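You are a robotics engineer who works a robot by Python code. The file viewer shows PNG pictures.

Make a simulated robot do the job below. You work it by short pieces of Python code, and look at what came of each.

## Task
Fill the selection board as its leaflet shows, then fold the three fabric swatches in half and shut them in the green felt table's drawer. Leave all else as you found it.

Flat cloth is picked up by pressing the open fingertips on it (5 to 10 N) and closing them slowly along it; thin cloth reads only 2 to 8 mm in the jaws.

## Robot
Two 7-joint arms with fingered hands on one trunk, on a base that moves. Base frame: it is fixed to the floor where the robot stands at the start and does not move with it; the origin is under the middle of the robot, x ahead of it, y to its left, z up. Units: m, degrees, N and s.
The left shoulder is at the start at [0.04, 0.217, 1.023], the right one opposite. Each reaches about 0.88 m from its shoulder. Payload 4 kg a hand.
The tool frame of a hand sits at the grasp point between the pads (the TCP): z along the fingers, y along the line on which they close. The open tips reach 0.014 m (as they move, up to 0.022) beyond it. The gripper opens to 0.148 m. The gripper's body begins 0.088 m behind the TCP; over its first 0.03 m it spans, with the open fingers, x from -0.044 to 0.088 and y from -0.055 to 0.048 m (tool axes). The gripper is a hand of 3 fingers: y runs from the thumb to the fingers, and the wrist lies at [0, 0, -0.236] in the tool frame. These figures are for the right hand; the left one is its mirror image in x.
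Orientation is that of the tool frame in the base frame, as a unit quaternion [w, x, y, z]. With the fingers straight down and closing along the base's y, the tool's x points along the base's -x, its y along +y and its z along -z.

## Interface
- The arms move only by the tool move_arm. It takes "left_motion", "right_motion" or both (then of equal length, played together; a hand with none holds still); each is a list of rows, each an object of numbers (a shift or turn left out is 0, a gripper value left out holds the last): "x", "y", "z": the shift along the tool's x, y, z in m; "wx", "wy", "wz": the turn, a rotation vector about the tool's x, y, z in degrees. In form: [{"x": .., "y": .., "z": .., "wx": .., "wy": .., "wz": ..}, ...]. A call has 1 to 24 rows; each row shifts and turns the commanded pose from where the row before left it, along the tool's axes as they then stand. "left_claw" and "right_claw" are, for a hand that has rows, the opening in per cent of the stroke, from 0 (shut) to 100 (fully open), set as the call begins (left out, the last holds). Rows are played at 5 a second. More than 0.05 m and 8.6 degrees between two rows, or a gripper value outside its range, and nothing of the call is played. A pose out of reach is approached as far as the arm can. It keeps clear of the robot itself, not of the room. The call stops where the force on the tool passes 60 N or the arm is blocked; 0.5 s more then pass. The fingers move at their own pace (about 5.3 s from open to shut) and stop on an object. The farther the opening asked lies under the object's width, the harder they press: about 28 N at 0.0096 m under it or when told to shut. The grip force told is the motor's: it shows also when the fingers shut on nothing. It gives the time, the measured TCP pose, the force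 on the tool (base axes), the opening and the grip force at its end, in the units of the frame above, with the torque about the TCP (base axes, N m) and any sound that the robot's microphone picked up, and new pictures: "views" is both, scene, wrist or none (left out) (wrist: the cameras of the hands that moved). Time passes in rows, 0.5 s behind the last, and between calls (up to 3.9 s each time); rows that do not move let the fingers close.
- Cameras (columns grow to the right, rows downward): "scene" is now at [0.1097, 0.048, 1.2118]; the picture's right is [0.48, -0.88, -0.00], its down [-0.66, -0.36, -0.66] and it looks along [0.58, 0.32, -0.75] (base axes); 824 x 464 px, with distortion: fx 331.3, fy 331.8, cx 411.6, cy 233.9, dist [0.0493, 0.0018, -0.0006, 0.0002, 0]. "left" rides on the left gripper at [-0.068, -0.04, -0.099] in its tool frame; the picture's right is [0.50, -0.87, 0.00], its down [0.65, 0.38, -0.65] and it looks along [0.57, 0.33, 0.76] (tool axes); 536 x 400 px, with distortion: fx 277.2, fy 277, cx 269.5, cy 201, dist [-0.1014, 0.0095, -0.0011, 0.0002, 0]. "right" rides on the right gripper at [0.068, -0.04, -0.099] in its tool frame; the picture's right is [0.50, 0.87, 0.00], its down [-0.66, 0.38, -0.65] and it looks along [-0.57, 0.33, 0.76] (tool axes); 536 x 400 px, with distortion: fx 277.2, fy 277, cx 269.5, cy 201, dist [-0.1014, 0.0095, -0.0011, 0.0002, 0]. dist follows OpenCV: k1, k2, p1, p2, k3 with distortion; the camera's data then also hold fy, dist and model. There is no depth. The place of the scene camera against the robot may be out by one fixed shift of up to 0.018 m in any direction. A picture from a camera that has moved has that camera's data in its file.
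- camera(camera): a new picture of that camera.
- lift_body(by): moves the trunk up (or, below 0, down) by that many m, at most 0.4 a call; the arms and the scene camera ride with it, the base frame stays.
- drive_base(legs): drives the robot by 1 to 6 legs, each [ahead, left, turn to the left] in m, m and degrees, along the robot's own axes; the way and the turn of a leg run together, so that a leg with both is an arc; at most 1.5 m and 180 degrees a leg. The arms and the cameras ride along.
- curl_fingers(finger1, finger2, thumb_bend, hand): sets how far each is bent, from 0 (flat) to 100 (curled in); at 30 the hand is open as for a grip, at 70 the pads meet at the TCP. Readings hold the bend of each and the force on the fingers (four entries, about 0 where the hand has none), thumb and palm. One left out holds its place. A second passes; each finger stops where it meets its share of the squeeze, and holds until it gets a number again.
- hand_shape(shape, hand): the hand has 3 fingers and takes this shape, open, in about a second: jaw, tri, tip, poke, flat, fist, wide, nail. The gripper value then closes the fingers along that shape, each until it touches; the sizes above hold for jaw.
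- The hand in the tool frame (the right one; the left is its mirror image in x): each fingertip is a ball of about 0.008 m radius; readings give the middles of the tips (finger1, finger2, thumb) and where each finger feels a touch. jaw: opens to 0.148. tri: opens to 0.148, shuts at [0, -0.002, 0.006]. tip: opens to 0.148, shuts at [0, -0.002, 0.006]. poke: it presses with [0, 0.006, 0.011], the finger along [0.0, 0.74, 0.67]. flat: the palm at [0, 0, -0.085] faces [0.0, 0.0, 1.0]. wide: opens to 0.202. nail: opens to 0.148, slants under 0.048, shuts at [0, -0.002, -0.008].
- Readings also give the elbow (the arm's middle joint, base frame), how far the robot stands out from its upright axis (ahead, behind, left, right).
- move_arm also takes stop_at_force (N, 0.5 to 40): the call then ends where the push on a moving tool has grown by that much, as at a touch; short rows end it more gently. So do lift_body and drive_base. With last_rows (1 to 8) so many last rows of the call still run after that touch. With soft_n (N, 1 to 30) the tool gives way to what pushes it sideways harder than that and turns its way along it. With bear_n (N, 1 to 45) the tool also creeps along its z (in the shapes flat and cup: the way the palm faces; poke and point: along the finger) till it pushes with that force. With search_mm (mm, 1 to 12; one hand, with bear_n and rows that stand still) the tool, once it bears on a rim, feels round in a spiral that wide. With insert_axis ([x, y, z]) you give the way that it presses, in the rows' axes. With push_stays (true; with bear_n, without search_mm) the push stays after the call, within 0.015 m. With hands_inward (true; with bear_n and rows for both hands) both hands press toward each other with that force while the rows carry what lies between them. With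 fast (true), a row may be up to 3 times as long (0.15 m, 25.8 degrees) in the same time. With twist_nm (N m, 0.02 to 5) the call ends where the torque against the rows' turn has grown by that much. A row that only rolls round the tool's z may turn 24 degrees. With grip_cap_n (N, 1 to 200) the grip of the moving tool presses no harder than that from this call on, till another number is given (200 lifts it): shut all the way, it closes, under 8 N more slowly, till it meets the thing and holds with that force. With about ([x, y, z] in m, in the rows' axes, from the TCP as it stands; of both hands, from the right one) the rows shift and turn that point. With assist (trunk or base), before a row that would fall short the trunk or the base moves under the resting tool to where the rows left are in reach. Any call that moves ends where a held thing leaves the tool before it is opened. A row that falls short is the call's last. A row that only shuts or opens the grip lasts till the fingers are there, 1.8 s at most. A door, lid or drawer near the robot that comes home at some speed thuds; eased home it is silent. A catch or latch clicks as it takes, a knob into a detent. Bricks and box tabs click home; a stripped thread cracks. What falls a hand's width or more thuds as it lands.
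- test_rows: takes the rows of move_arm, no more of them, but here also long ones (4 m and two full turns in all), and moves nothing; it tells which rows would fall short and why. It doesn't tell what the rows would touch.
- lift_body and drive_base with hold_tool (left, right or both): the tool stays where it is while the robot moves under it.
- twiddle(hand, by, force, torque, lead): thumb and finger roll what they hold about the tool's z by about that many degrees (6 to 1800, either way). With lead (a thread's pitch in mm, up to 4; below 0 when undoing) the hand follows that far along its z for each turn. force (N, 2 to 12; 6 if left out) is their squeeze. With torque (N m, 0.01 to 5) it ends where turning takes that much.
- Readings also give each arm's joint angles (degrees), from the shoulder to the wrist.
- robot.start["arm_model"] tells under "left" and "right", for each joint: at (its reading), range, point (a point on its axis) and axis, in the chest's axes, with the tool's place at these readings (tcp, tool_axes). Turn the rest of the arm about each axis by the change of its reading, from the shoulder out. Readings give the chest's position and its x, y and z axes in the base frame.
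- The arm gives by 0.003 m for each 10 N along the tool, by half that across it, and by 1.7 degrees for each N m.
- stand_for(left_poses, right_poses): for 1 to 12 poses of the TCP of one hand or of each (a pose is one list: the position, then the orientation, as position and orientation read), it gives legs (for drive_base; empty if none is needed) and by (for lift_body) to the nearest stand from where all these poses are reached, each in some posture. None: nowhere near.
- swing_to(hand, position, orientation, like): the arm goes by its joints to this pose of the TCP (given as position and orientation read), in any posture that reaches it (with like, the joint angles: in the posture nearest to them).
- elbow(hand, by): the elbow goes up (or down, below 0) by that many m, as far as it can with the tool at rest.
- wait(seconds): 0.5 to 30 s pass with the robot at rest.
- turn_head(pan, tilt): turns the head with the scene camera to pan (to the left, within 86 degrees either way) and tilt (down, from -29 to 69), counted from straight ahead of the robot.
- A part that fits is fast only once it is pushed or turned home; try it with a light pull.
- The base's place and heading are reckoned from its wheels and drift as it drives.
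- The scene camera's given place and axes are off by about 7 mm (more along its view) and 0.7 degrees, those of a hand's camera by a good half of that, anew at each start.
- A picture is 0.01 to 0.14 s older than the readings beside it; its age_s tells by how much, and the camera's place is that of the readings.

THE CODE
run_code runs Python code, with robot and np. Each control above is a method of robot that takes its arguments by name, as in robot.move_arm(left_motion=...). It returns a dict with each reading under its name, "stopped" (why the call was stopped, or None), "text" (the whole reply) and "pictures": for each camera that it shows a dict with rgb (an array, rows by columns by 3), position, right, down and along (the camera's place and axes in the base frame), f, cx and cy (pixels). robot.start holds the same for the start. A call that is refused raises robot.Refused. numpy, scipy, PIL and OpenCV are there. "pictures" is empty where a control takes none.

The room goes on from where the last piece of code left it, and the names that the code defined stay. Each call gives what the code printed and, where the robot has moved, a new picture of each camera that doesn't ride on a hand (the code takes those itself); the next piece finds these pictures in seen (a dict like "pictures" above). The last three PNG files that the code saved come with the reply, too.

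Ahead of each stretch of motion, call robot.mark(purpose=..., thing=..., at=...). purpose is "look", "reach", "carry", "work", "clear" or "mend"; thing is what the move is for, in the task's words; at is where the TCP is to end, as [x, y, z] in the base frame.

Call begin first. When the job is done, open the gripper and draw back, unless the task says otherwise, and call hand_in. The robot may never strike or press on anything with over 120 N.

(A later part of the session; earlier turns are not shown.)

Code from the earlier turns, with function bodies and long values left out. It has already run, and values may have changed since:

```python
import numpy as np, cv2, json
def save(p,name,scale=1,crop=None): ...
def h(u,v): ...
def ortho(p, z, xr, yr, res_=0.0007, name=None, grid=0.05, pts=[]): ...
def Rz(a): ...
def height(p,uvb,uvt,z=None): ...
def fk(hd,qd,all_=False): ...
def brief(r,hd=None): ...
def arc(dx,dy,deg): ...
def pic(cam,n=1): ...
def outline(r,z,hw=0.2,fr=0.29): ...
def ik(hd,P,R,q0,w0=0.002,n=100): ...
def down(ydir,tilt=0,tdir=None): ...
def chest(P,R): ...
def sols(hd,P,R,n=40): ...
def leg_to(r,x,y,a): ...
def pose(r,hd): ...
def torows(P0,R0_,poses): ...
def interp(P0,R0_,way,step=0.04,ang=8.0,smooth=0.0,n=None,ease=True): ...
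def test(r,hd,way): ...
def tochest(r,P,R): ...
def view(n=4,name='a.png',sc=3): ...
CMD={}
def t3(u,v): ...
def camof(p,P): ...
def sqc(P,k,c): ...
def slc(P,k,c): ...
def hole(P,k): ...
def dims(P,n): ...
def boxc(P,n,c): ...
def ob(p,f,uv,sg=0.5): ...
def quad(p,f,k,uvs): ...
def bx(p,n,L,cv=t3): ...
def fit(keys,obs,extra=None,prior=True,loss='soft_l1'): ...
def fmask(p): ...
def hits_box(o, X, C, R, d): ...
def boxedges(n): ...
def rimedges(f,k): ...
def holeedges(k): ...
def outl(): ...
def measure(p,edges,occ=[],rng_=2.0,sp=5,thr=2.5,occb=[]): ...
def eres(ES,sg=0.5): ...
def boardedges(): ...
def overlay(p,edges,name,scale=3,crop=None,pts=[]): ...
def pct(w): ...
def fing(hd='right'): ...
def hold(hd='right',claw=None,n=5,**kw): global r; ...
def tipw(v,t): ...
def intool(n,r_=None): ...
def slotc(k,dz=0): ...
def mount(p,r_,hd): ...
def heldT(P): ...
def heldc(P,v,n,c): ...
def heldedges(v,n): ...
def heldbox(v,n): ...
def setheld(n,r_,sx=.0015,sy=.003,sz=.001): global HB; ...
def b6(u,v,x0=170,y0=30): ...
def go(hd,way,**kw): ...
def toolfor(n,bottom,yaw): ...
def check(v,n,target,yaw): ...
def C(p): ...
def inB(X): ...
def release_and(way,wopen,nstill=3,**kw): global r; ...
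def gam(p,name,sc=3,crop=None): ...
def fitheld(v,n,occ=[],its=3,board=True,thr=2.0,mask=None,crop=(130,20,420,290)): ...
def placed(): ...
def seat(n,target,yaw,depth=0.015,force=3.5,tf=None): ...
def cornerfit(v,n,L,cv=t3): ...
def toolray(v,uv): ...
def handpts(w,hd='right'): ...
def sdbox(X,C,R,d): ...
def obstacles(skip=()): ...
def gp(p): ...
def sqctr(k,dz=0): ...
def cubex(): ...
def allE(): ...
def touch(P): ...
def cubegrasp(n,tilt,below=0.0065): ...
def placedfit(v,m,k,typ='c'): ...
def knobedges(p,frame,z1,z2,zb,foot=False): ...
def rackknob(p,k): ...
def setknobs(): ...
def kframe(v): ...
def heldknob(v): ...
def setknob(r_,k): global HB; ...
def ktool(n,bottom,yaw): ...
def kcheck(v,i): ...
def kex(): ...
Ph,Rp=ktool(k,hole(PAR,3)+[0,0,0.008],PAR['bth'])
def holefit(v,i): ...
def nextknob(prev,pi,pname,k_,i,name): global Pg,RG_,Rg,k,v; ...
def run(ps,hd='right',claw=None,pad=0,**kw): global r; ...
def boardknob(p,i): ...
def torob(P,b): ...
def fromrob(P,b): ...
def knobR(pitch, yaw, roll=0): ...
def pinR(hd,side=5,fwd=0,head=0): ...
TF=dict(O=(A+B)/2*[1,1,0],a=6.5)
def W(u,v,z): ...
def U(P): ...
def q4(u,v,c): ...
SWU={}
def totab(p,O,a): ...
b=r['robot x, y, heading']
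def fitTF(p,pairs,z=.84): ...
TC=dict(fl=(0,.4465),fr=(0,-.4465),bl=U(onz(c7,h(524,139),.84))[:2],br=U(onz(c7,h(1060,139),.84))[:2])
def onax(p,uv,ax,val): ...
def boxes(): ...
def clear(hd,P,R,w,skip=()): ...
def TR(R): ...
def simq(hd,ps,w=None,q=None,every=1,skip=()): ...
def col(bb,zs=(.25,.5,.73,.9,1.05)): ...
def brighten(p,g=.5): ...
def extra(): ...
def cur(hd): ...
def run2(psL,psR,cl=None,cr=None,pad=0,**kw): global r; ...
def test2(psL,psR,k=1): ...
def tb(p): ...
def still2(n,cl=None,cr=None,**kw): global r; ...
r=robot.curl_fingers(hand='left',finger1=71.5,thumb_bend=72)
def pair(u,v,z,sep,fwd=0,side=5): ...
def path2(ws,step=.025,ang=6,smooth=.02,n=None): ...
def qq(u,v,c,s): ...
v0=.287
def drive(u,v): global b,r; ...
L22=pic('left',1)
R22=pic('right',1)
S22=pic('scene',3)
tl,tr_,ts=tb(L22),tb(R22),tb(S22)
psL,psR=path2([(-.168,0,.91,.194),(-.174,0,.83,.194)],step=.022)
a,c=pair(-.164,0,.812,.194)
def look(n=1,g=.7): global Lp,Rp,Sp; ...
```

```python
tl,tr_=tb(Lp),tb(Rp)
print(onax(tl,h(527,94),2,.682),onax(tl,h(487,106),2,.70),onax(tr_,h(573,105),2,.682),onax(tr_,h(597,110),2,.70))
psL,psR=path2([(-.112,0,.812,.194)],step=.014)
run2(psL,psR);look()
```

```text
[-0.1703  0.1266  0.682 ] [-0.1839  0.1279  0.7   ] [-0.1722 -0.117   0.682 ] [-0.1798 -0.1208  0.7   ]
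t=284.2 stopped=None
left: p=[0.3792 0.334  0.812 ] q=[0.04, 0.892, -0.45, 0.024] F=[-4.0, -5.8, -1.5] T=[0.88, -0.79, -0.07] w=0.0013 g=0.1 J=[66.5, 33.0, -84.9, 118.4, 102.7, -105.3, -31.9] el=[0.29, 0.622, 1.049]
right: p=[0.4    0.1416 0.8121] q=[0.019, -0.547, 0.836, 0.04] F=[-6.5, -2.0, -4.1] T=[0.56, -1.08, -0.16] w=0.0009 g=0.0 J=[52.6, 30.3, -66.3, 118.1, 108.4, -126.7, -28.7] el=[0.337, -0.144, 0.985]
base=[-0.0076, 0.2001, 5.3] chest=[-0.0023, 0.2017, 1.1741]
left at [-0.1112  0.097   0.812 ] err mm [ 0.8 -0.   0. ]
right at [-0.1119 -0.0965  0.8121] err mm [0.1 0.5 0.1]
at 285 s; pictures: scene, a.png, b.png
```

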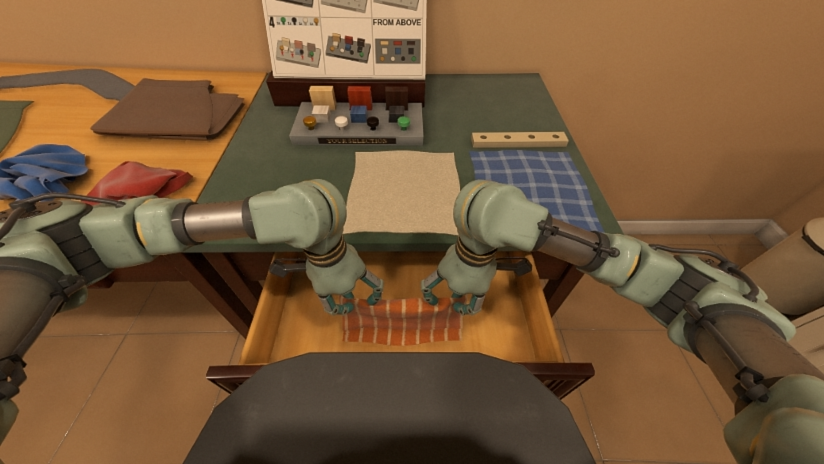

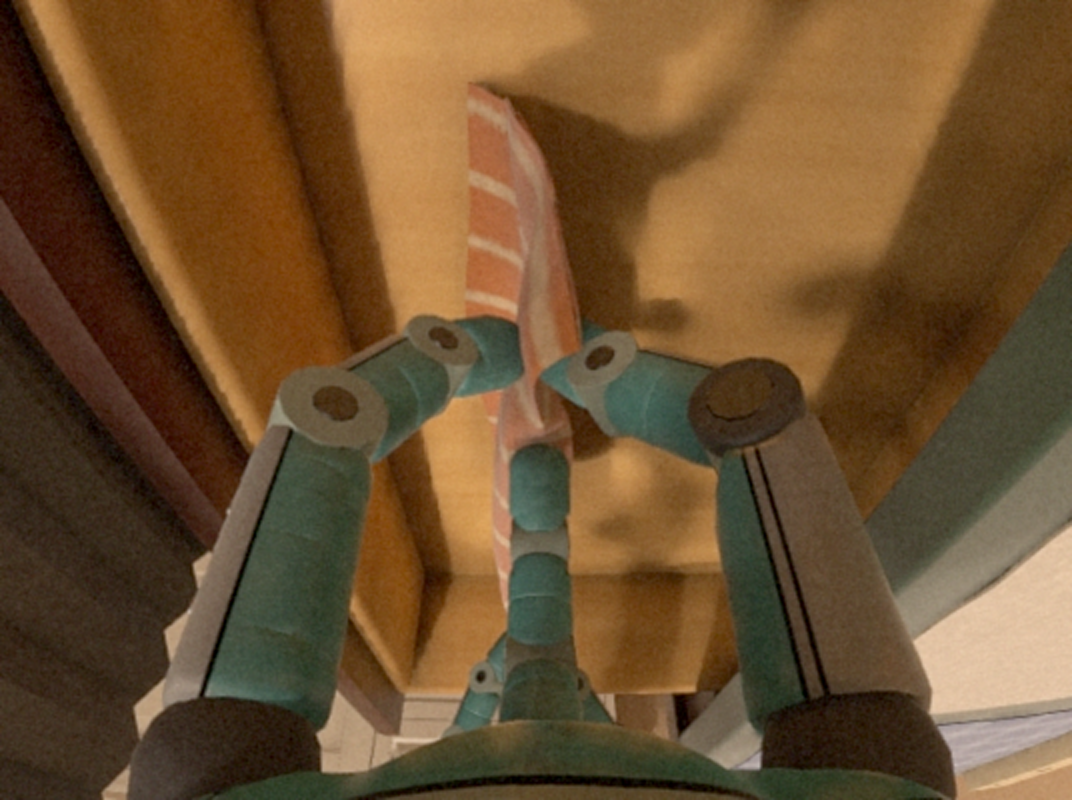

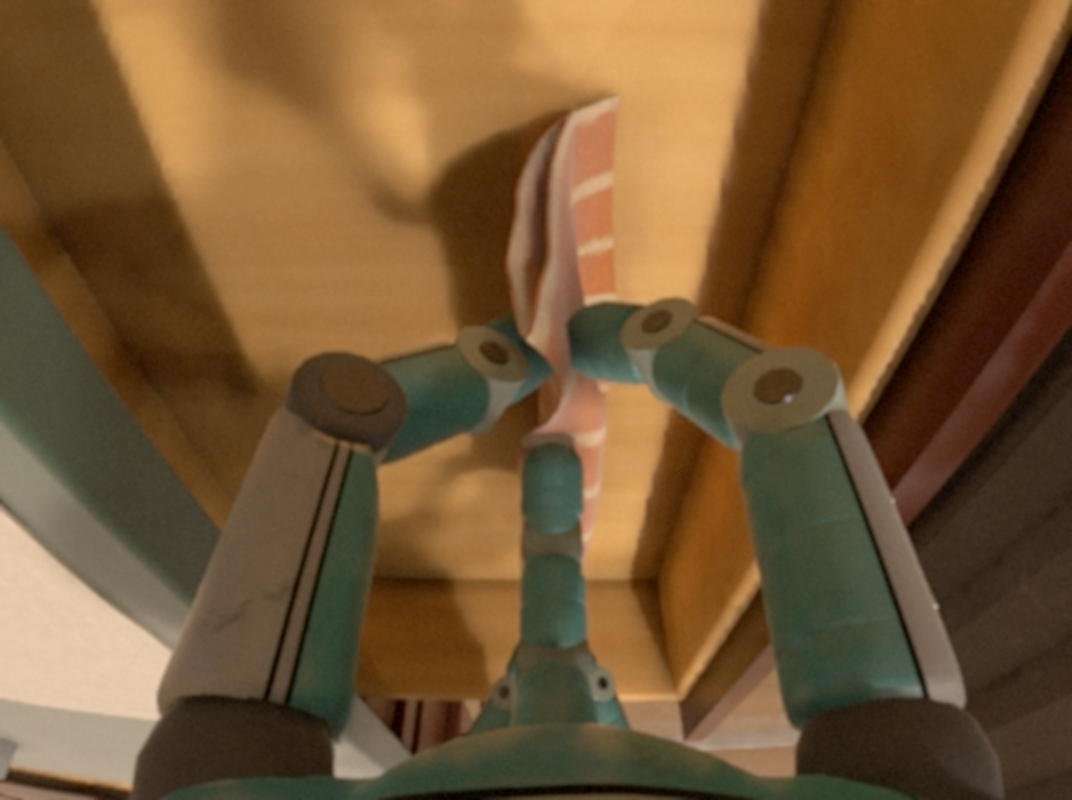

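```python
tl,tr_=tb(Lp),tb(Rp)
print(onax(tl,h(469,84),2,.682),onax(tl,h(508,97),2,.70),onax(tr_,h(619,97),2,.682),onax(tr_,h(570,115),2,.70))
ue=(onax(tl,h(469,84),2,.682)[0]+onax(tr_,h(619,97),2,.682)[0])/2;print(ue)
psL,psR=path2([(ue+.008,0,.805,.194),(ue-.004,0,.794,.194)],step=.01,smooth=.005)
run2(psL,psR);look()
```

```text
[-0.1395  0.1298  0.682 ] [-0.1242  0.1302  0.7   ] [-0.1373 -0.1203  0.682 ] [-0.1182 -0.1194  0.7   ]
-0.13840000000000002
t=288.3 stopped=None
left: p=[0.3491 0.3312 0.7938] q=[0.039, 0.892, -0.45, 0.024] F=[-3.4, -5.7, -0.1] T=[0.92, -0.68, -0.08] w=0.0013 g=0.1 J=[63.4, 33.6, -87.0, 122.8, 98.2, -104.9, -27.9] el=[0.281, 0.625, 1.034]
right: p=[0.3698 0.1392 0.7936] q=[0.019, -0.546, 0.836, 0.04] F=[-5.5, -2.9, -3.7] T=[0.71, -0.9, -0.15] w=0.0009 g=0.1 J=[48.2, 30.9, -67.1, 122.5, 104.8, -127.0, -25.9] el=[0.32, -0.149, 0.966]
base=[-0.0076, 0.2001, 5.3] chest=[-0.0025, 0.2018, 1.1751]
left at [-0.1414  0.0975  0.7938] err mm [ 1.   0.5 -0.2]
right at [-0.1421 -0.0956  0.7936] err mm [ 0.3  1.4 -0.4]
at 289 s; pictures: scene, a.png, b.png
```

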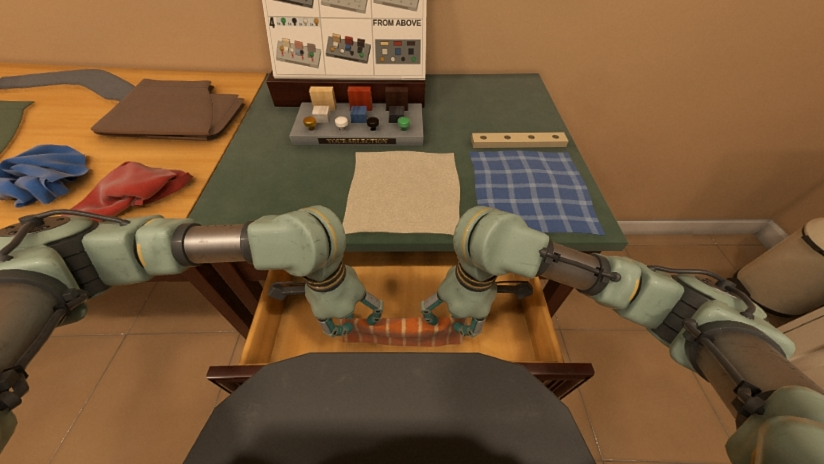

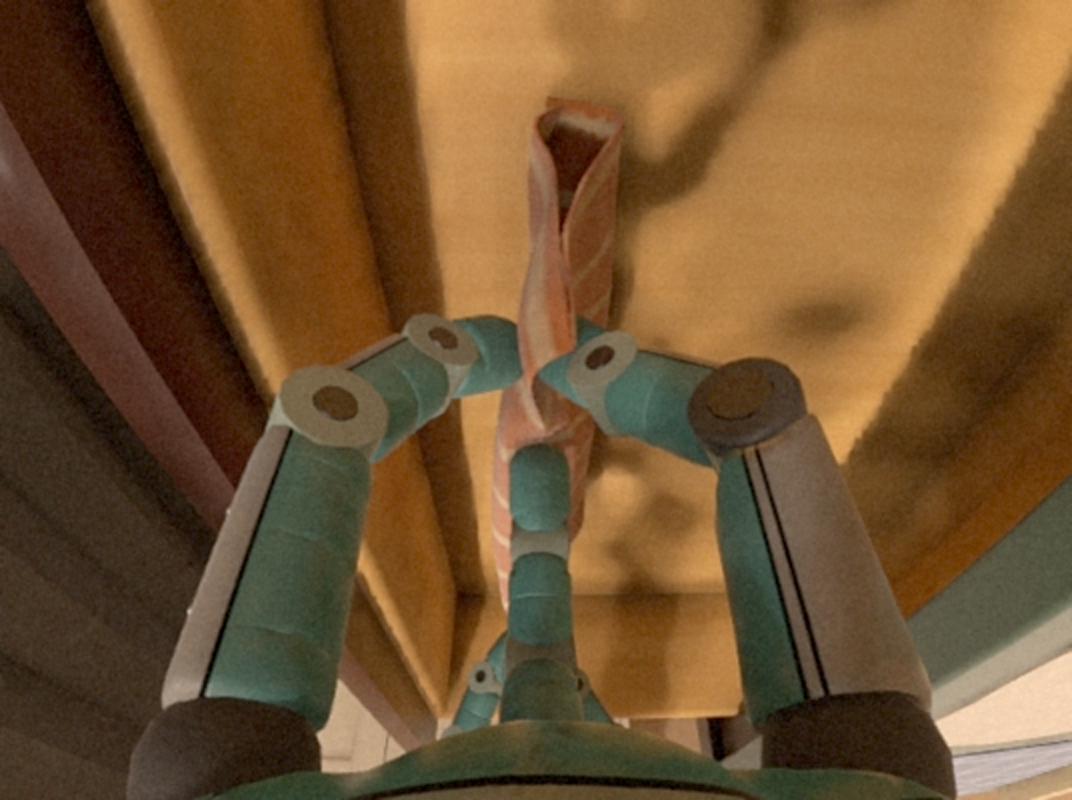

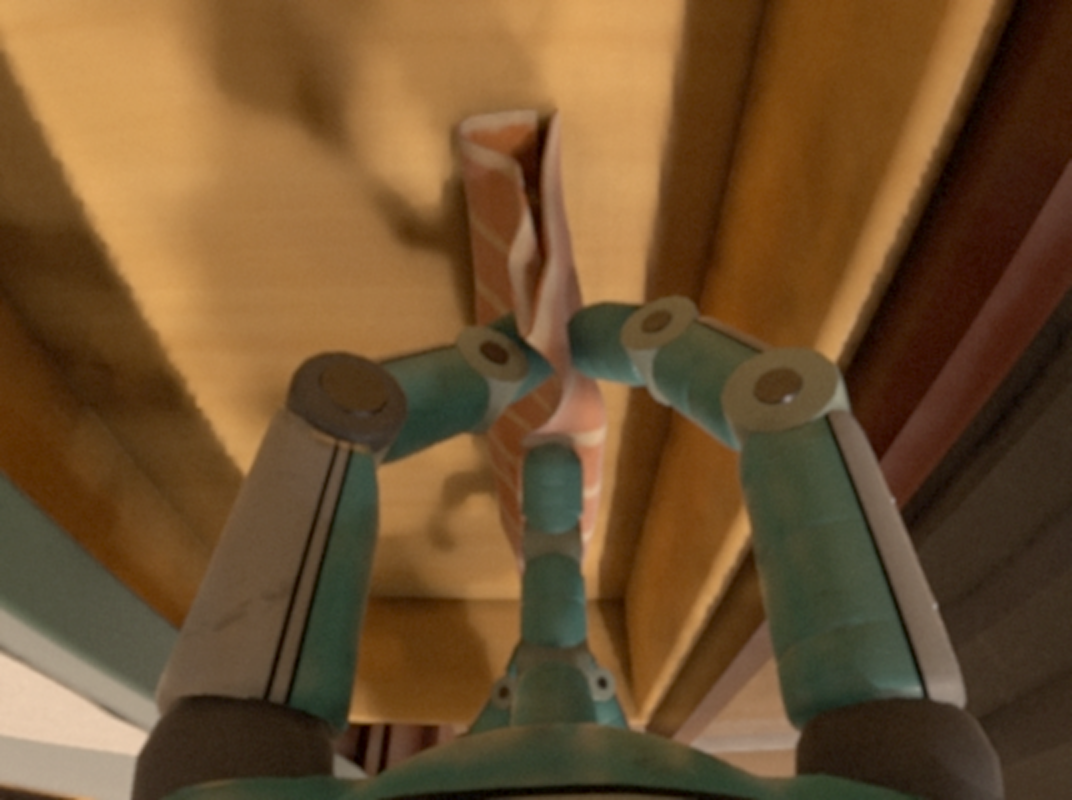

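```python
print(U(r['left_position']),U(r['right_position']),CMD.keys())
ws=[(-.124,0,.789,.194,1),(-.098,0,.761,.194,4),(-.074,0,.736,.194,8)]
for w in ws+[(-.046,0,.705,.194,13),(-.02,0,.708,.194,28)]:
    a,c=pair(*w);print(w,clear('left',*a,.005,('floor',)),clear('right',*c,.02,('floor',)))
psL,psR=path2(ws,step=.012,smooth=.006)
robot.mark(purpose='carry',thing='the folded orange swatch',at=[float(x) for x in W(-.046,-.097,.705)])
run2(psL,psR);look()
```

```text
[-0.1414  0.0975  0.7938] [-0.1421 -0.0956  0.7936] dict_keys(['left', 'right'])
(-0.124, 0, 0.789, 0.194, 1) ('front', np.float64(0.056)) ('front', np.float64(0.052))
(-0.098, 0, 0.761, 0.194, 4) ('top', np.float64(0.052)) ('top', np.float64(0.048))
(-0.074, 0, 0.736, 0.194, 8) ('top', np.float64(0.035)) ('top', np.float64(0.033))
(-0.046, 0, 0.705, 0.194, 13) ('top', np.float64(0.02)) ('top', np.float64(0.02))
(-0.02, 0, 0.708, 0.194, 28) ('top', np.float64(0.019)) ('top', np.float64(0.018))
t=291.4 stopped=None
left: p=[0.4171 0.3382 0.7356] q=[-0.001, 0.888, -0.453, 0.083] F=[-3.4, -6.3, -0.6] T=[0.94, -0.7, 0.05] w=0.0013 g=0.1 J=[55.2, 31.2, -83.0, 109.7, 81.7, -98.9, -41.8] el=[0.266, 0.61, 0.991]
right: p=[0.4381 0.146  0.7356] q=[0.08, -0.549, 0.832, 0.006] F=[-5.8, -2.6, -3.2] T=[0.62, -1.01, -0.09] w=0.0009 g=0.1 J=[38.7, 26.4, -59.2, 109.3, 82.8, -118.9, -47.6] el=[0.289, -0.128, 0.921]
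base=[-0.0076, 0.2001, 5.3] chest=[-0.0024, 0.2018, 1.1745]
left at [-0.0731  0.097   0.7356] err mm [ 0.9 -0.  -0.4]
right at [-0.0735 -0.0964  0.7356] err mm [ 0.5  0.6 -0.4]
at 291 s; pictures: scene, a.png, b.png
```

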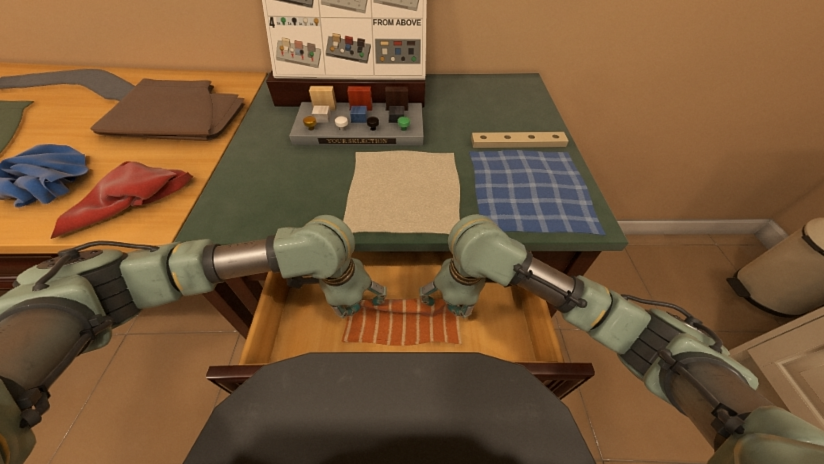

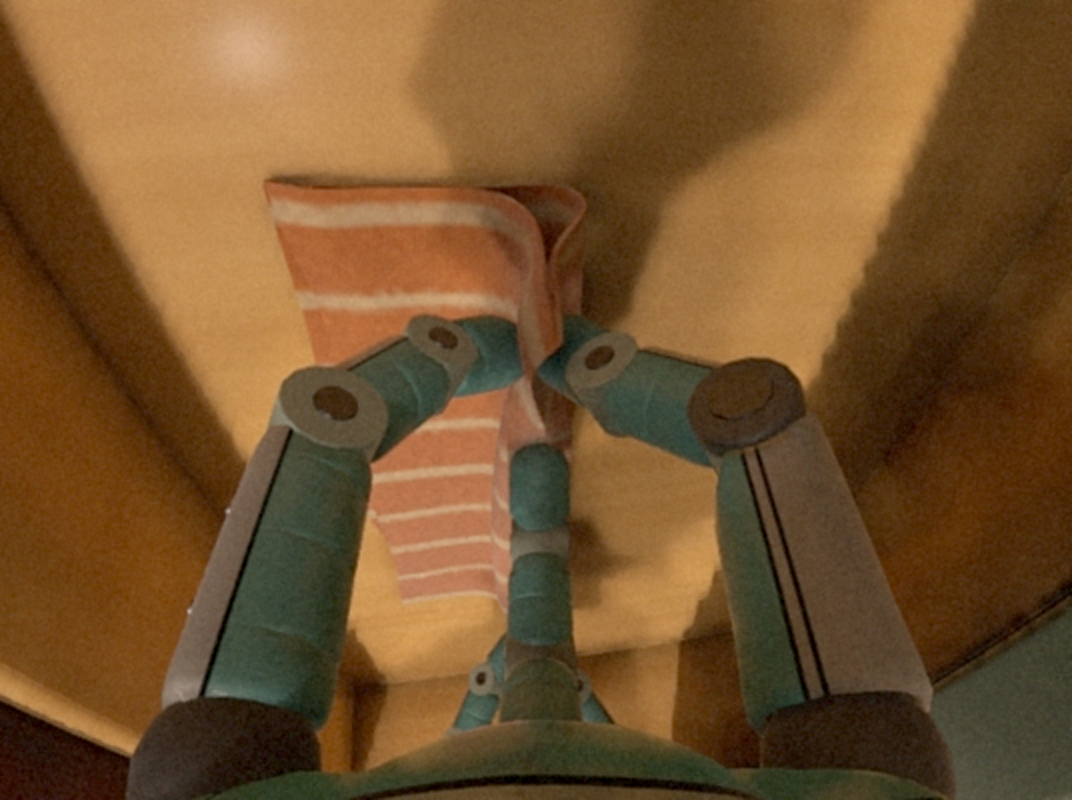

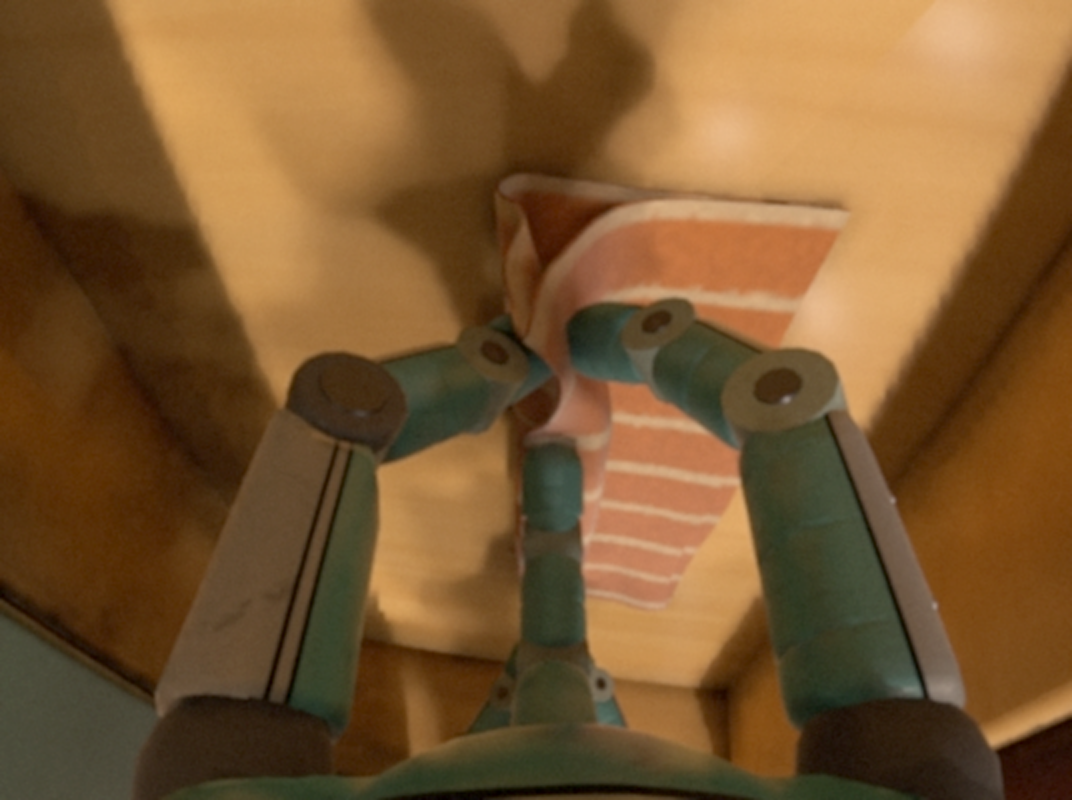

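```python
psL,psR=path2([(-.055,0,.718,.195,11),(-.044,0,.708,.196,14)],step=.011,smooth=.005)
run2(psL,psR);look();save(brighten(Sp,.7),'c.png',6,crop=(310,240,500,360))
```

```text
t=293.4 stopped=None
left: p=[0.4467 0.3422 0.708 ] q=[-0.028, 0.883, -0.452, 0.125] F=[-2.7, -6.3, 0.2] T=[0.8, -0.54, 0.11] w=0.0013 g=0.0 J=[51.5, 30.1, -82.1, 104.5, 70.6, -92.8, -47.4] el=[0.257, 0.603, 0.973]
right: p=[0.4675 0.1488 0.7075] q=[0.127, -0.549, 0.826, -0.017] F=[-5.9, -1.9, -2.5] T=[0.62, -1.01, -0.04] w=0.0011 g=0.1 J=[35.3, 25.0, -58.0, 104.1, 68.8, -108.8, -57.8] el=[0.276, -0.121, 0.906]
base=[-0.0076, 0.2001, 5.3] chest=[-0.0026, 0.2018, 1.1745]
left at [-0.0432  0.0977  0.708 ] err mm [ 0.8 -0.3  0. ]
right at [-0.044  -0.0969  0.7075] err mm [ 0.   1.1 -0.5]
at 293 s; pictures: scene, a.png, b.png, c.png
```

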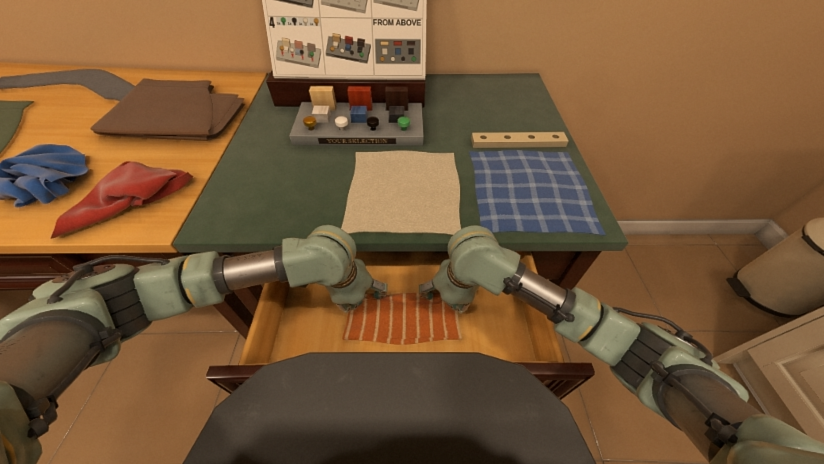

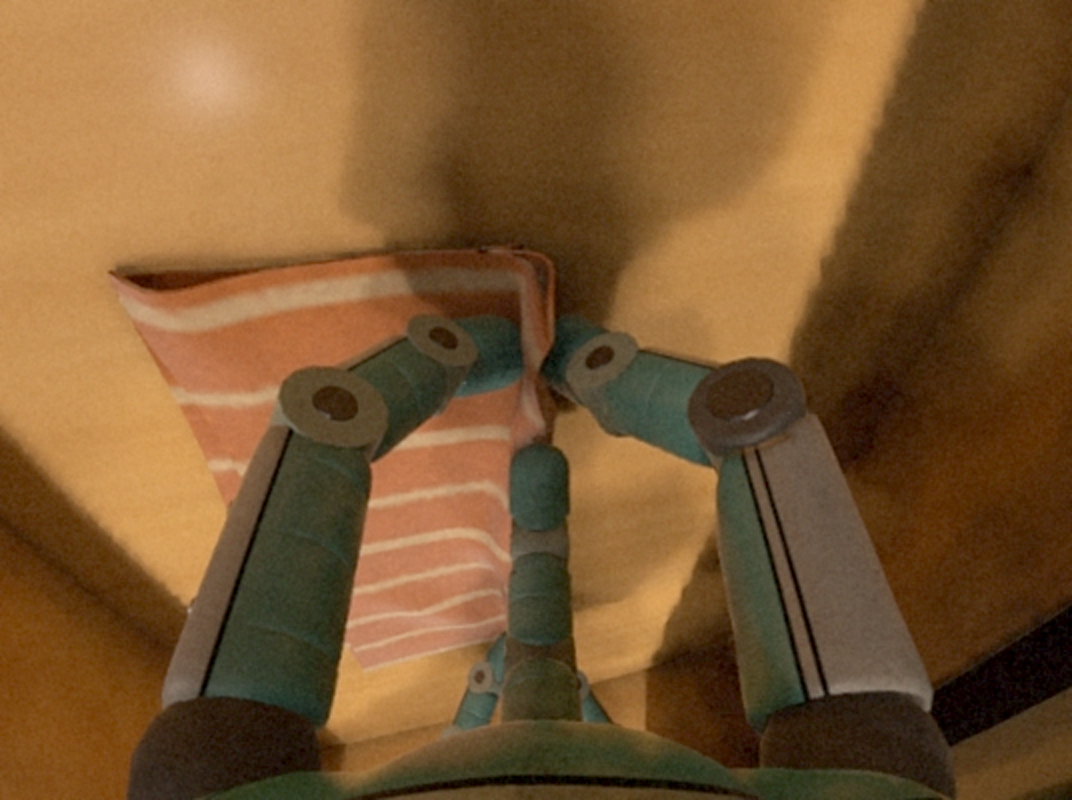

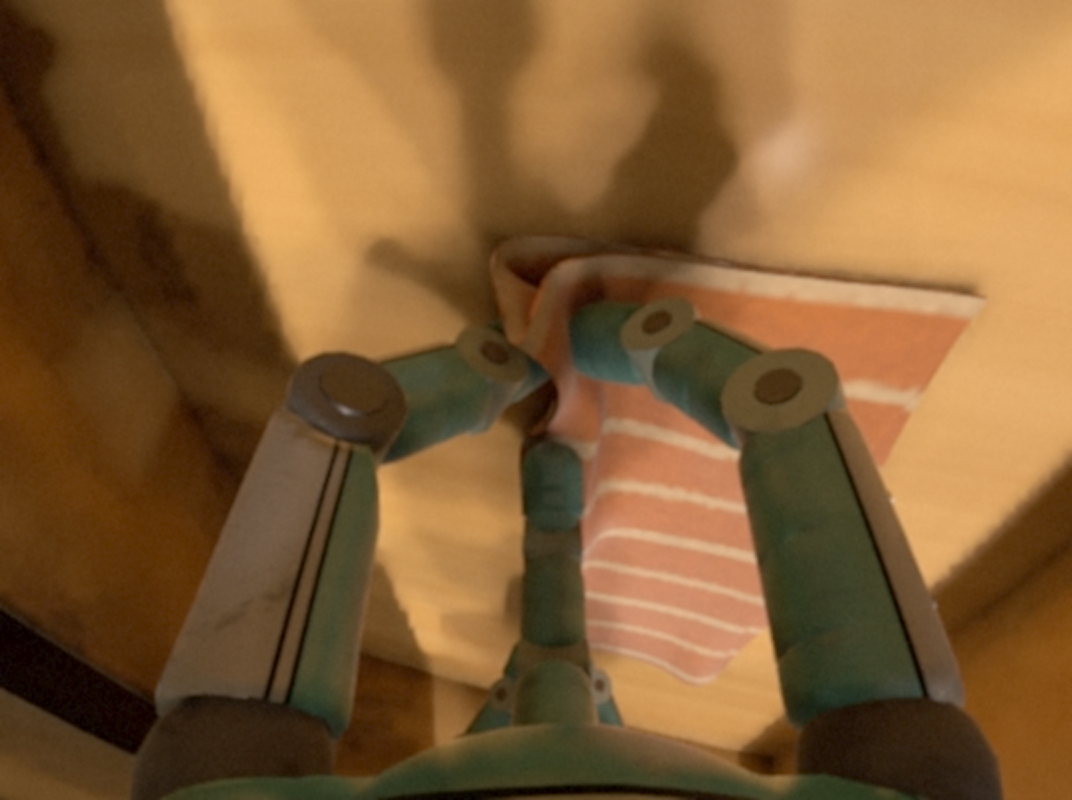

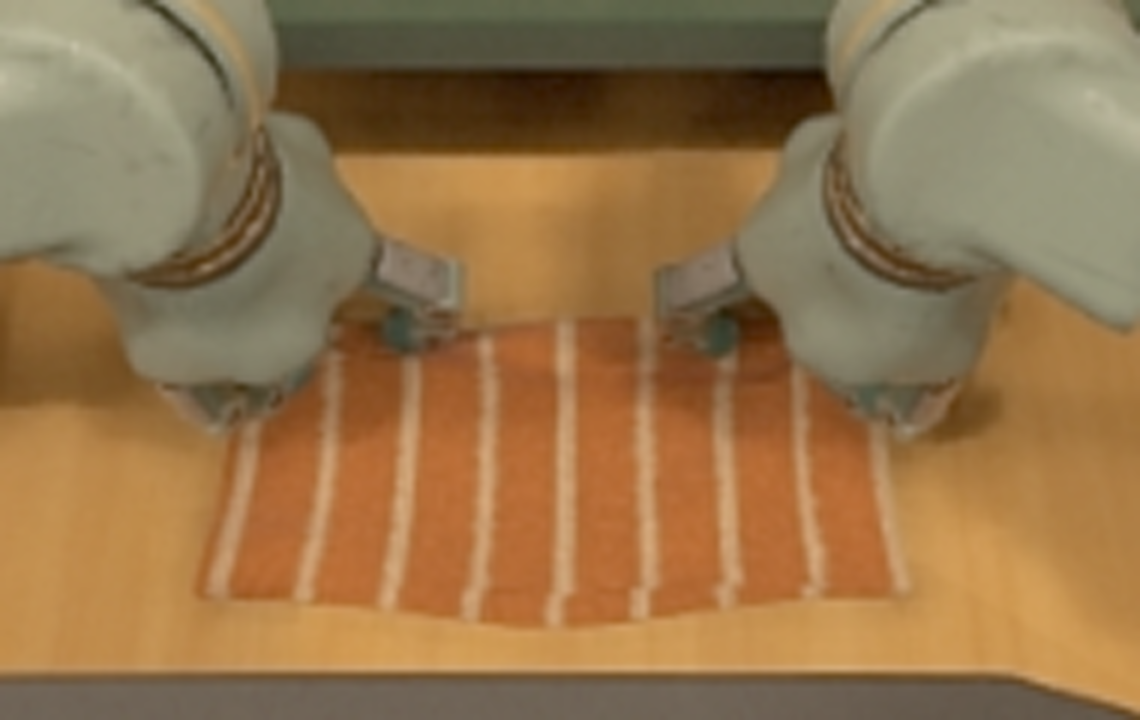

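```python
robot.mark(purpose='clear',thing='the folded orange swatch',at=[float(x) for x in r['right_position']])
for hd in ('left','right'):
    r=robot.curl_fingers(hand=hd,thumb_bend=54);fing(hd)
look();save(brighten(Sp,.7),'c.png',6,crop=(310,240,500,360))
```

```text
tips [[-0.0061, 0.0028, 0.0054], [0.0327, 0.0194, 0.0052], [-0.0004, -0.0368, 0.0063]] bend [71.0, 54.0, 54.0] ff [0.1, 0.0, 0.0, 0.0, 0.1, 0.0] {}
  tips [[0.0045, 0.003, 0.0029], [-0.033, 0.0184, 0.0062], [0.0005, -0.0382, 0.0057]] bend [72.0, 54.0, 54.0] ff [0.0, 0.0, 0.0, 0.0, 0.0, 0.1] {}
at 296 s; pictures: scene, a.png, b.png, c.png
```

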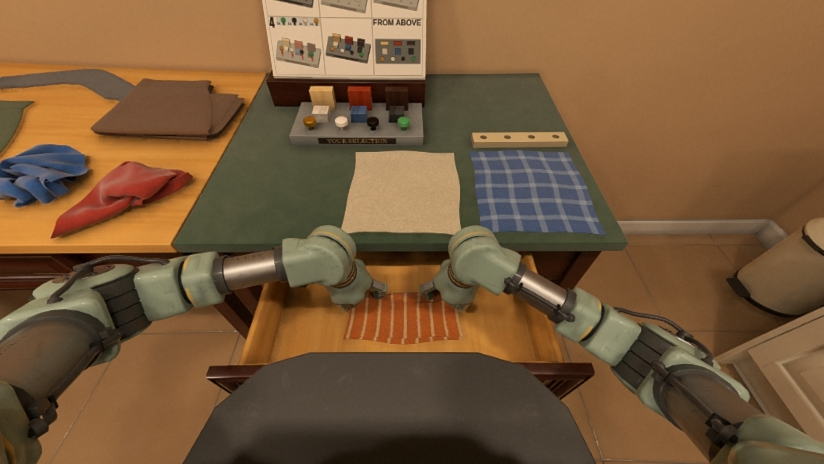

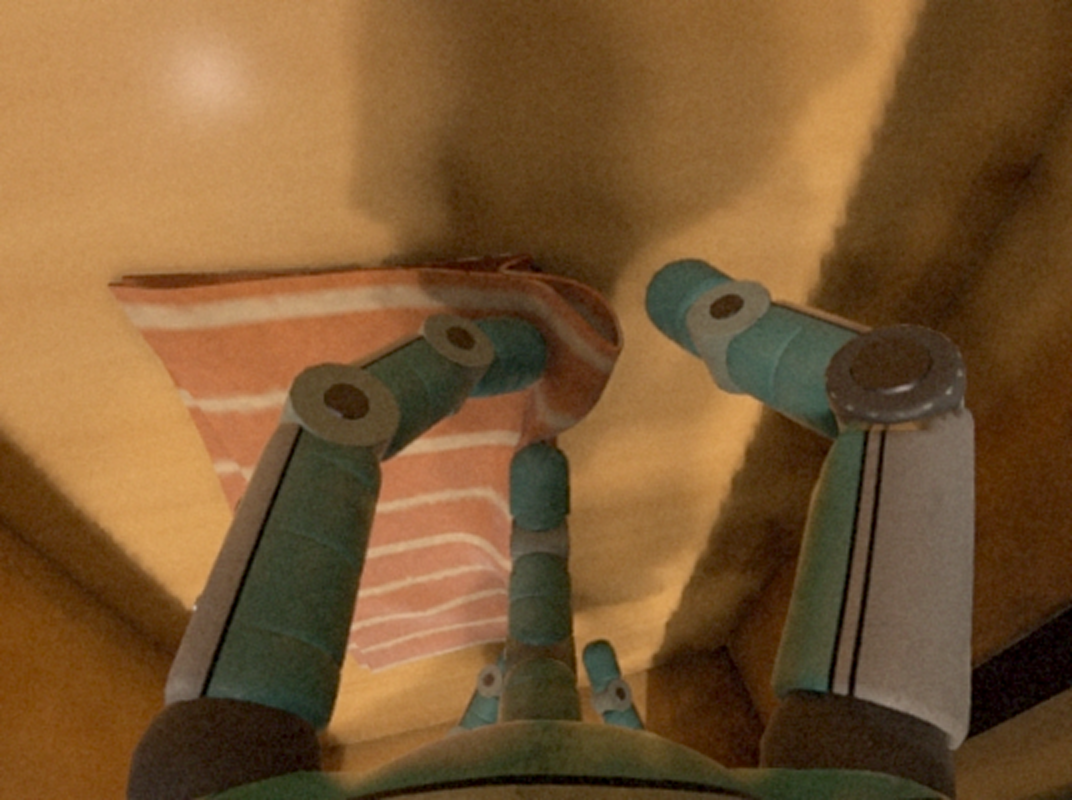

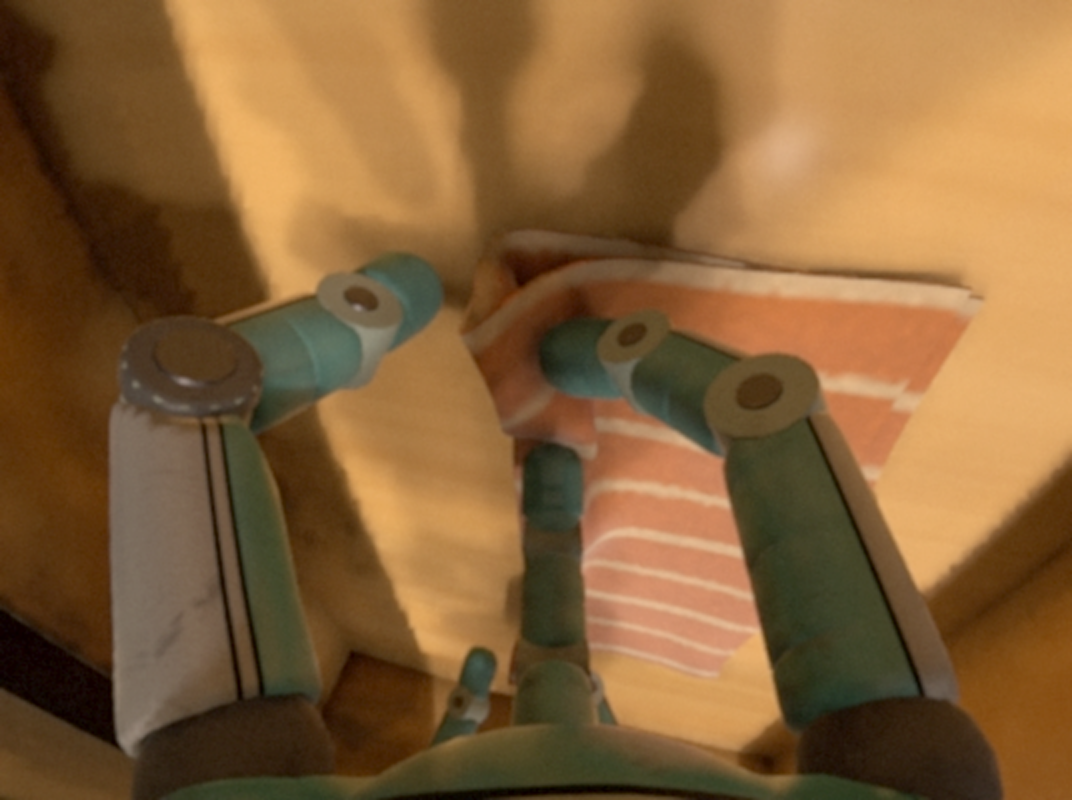

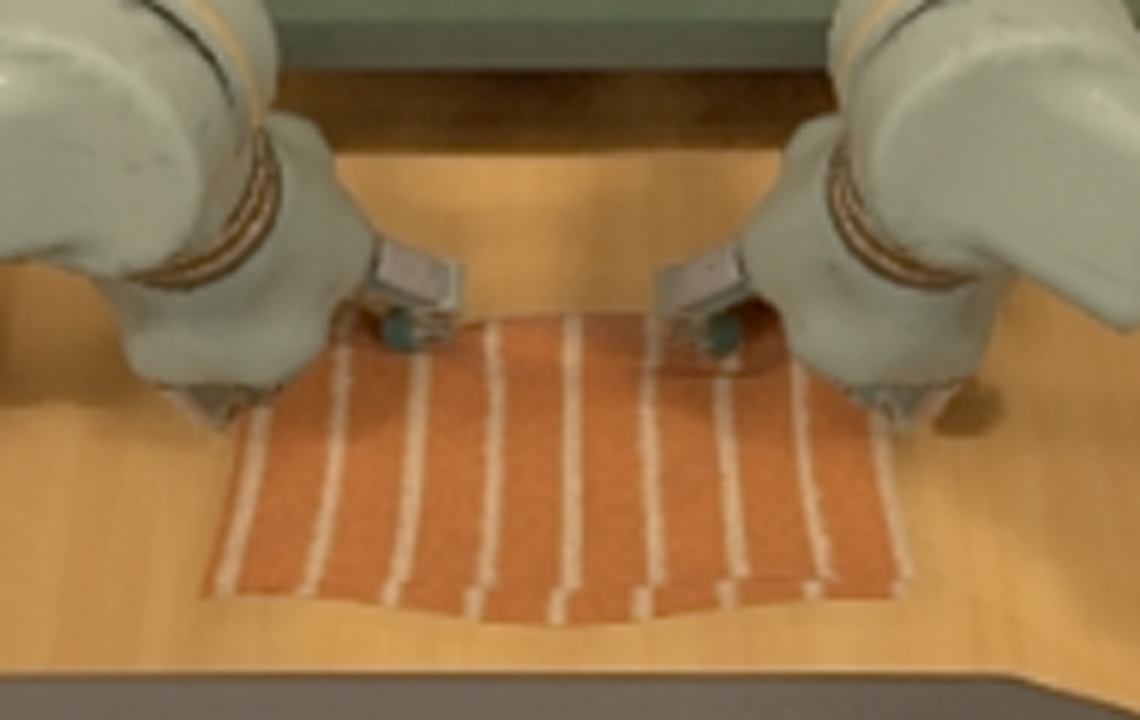

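```python
ws=[(-.062,0,.75,.194,12),(-.088,0,.83,.19,7),(-.07,0,.89,.186,3),(.04,-.002,.91,.18,0),(.142,-.003,.897,.178,0)]
psL,psR=path2(ws,step=.035,smooth=.02)
print(len(psL),[clear('left',*p,.06,('floor',))[1] for p in psL],[clear('right',*p,.06,('floor',))[1] for p in psR]);test2(psL,psR)
robot.mark(purpose='reach',thing='the cream swatch',at=[float(x) for x in W(.154,-.092,.897)])
if min(clear(hd,*p,.06,('floor',))[1] for hd,ps in (('left',psL),('right',psR)) for p in ps)>.012:
    run2(psL,psR,cl=pct(.06),cr=pct(.06));fing('left');fing('right')
    Sp=pic('scene',4);save(brighten(Sp,.7),'c.png',6,crop=(310,240,500,360))
```

```text
13 [np.float64(0.016), np.float64(0.01), np.float64(0.019), np.float64(0.032), np.float64(0.039), np.float64(0.043), np.float64(0.041), np.float64(0.046), np.float64(0.051), np.float64(0.051), np.float64(0.047), np.float64(0.043), np.float64(0.041)] [np.float64(0.016), np.float64(0.01), np.float64(0.019), np.float64(0.032), np.float64(0.039), np.float64(0.043), np.float64(0.041), np.float64(0.046), np.float64(0.051), np.float64(0.051), np.float64(0.047), np.float64(0.043), np.float64(0.041)]
every row is in reach
at 296 s; pictures: scene
```

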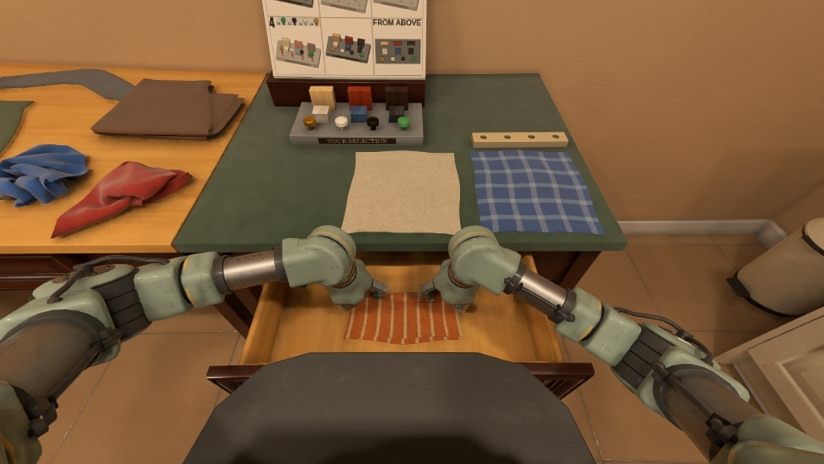

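```python
ws=[(-.074,0,.745,.194,13),(-.095,0,.83,.19,7),(-.07,0,.89,.186,3),(.04,-.002,.91,.18,0),(.142,-.003,.897,.178,0)]
psL,psR=path2(ws,step=.035,smooth=.02)
cl_=[clear('left',*p,.06,('floor',))[1] for p in psL];print(np.array(cl_))
if min(cl_)>.014:
    run2(psL,psR,cl=pct(.06),cr=pct(.06));fing('left');fing('right')
    Sp=pic('scene',4);save(brighten(Sp,.7),'c.png',6,crop=(310,240,500,360))
```

```text
[0.021 0.022 0.029 0.039 0.043 0.044 0.041 0.046 0.051 0.052 0.047 0.043 0.041]
t=299.9 stopped=None
left: p=[0.6329 0.3526 0.8966] q=[0.037, 0.892, -0.45, 0.024] F=[-3.4, -5.4, -1.4] T=[0.91, -0.7, -0.08] w=0.0597 g=0.0 J=[79.5, 8.8, -70.4, 46.4, 111.0, -112.7, -77.1] el=[0.368, 0.484, 1.12]
right: p=[0.6519 0.1748 0.8966] q=[0.02, -0.548, 0.836, 0.039] F=[-5.6, -3.1, -3.7] T=[0.66, -0.93, -0.15] w=0.0602 g=0.0 J=[72.9, 4.4, -47.2, 45.3, 96.8, -126.6, -76.5] el=[0.408, 0.018, 1.088]
base=[-0.0076, 0.2001, 5.3] chest=[-0.0005, 0.202, 1.1752]
left at [0.143  0.0874 0.8966] err mm [ 1.   1.4 -0.4]
right at [ 0.1422 -0.0915  0.8966] err mm [ 0.2  0.5 -0.4]
  tips [[-0.0335, 0.0195, 0.0058], [0.0327, 0.0194, 0.0052], [-0.0004, -0.0387, 0.0061]] bend [54.0, 54.0, 53.0] ff [0.1, 0.0, 0.0, 0.0, 0.0, 0.0] {}
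  tips [[0.0322, 0.0195, 0.0063], [-0.033, 0.0184, 0.0062], [0.0005, -0.0382, 0.0057]] bend [54.0, 54.0, 54.0] ff [0.1, 0.0, 0.0, 0.1, 0.0, 0.0] {}
at 300 s; pictures: scene, c.png
```

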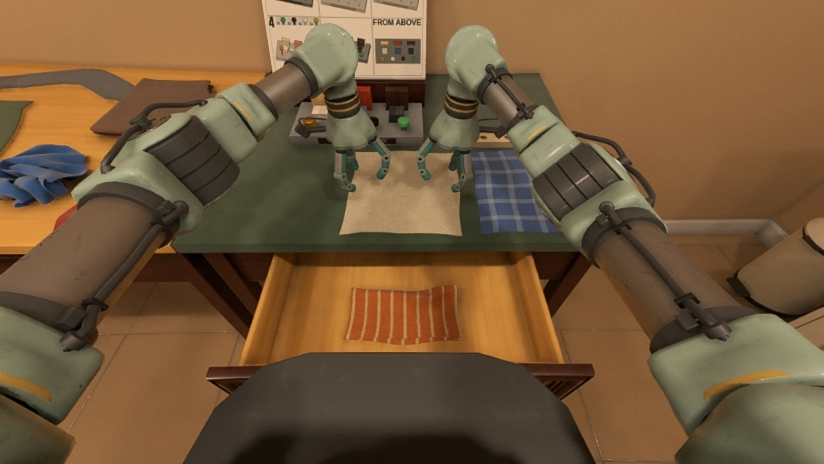

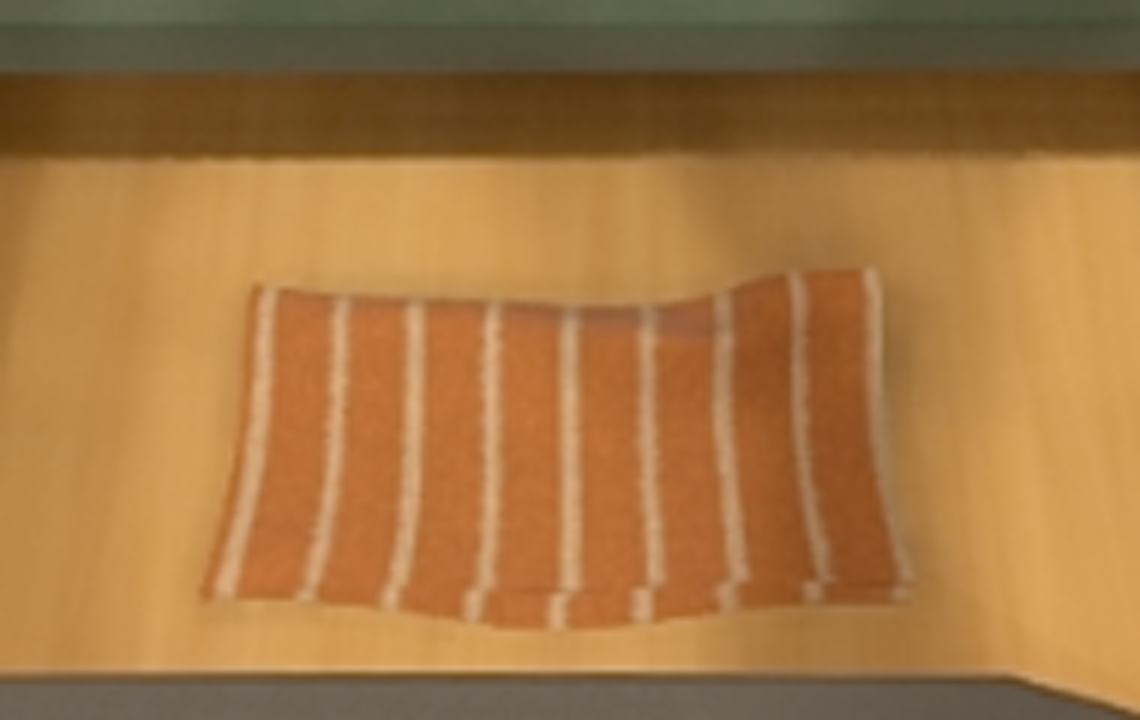

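```python
look(2,.9)
for u in (.152,.156):
    a,c=pair(u,-.003,.856,.178);test2([a],[c]);simq('left',[a]);simq('right',[c])
ts=tb(Sp);print([onax(ts,qq(*uv,(310,240),6),2,.684) for uv in ((202,598),(255,287),(878,268),(912,600),(560,628),(560,592),(570,308))])
```

```text
every row is in reach

0 [0.152 0.086 0.856] [  77.    4.  -71.   34.  106. -105.  -88.] 0.0 
0 [ 0.152 -0.092  0.856] [  73.    0.  -49.   31.   89. -113.  -91.] 0.0 
every row is in reach

0 [0.156 0.086 0.856] [  78.    3.  -71.   30.  105. -104.  -91.] 0.0 
0 [ 0.156 -0.092  0.856] [  75.   -1.  -50.   27.   88. -111.  -94.] 0.0001 
[array([-0.1318,  0.1274,  0.684 ]), array([-0.0083,  0.1216,  0.684 ]), array([-0.0023, -0.1229,  0.684 ]), array([-0.1355, -0.1212,  0.684 ]), array([-0.1442,  0.0022,  0.684 ]), array([-0.1315,  0.0022,  0.684 ]), array([-0.019 , -0.0014,  0.684 ])]
at 300 s; pictures: scene, a.png, b.png
```

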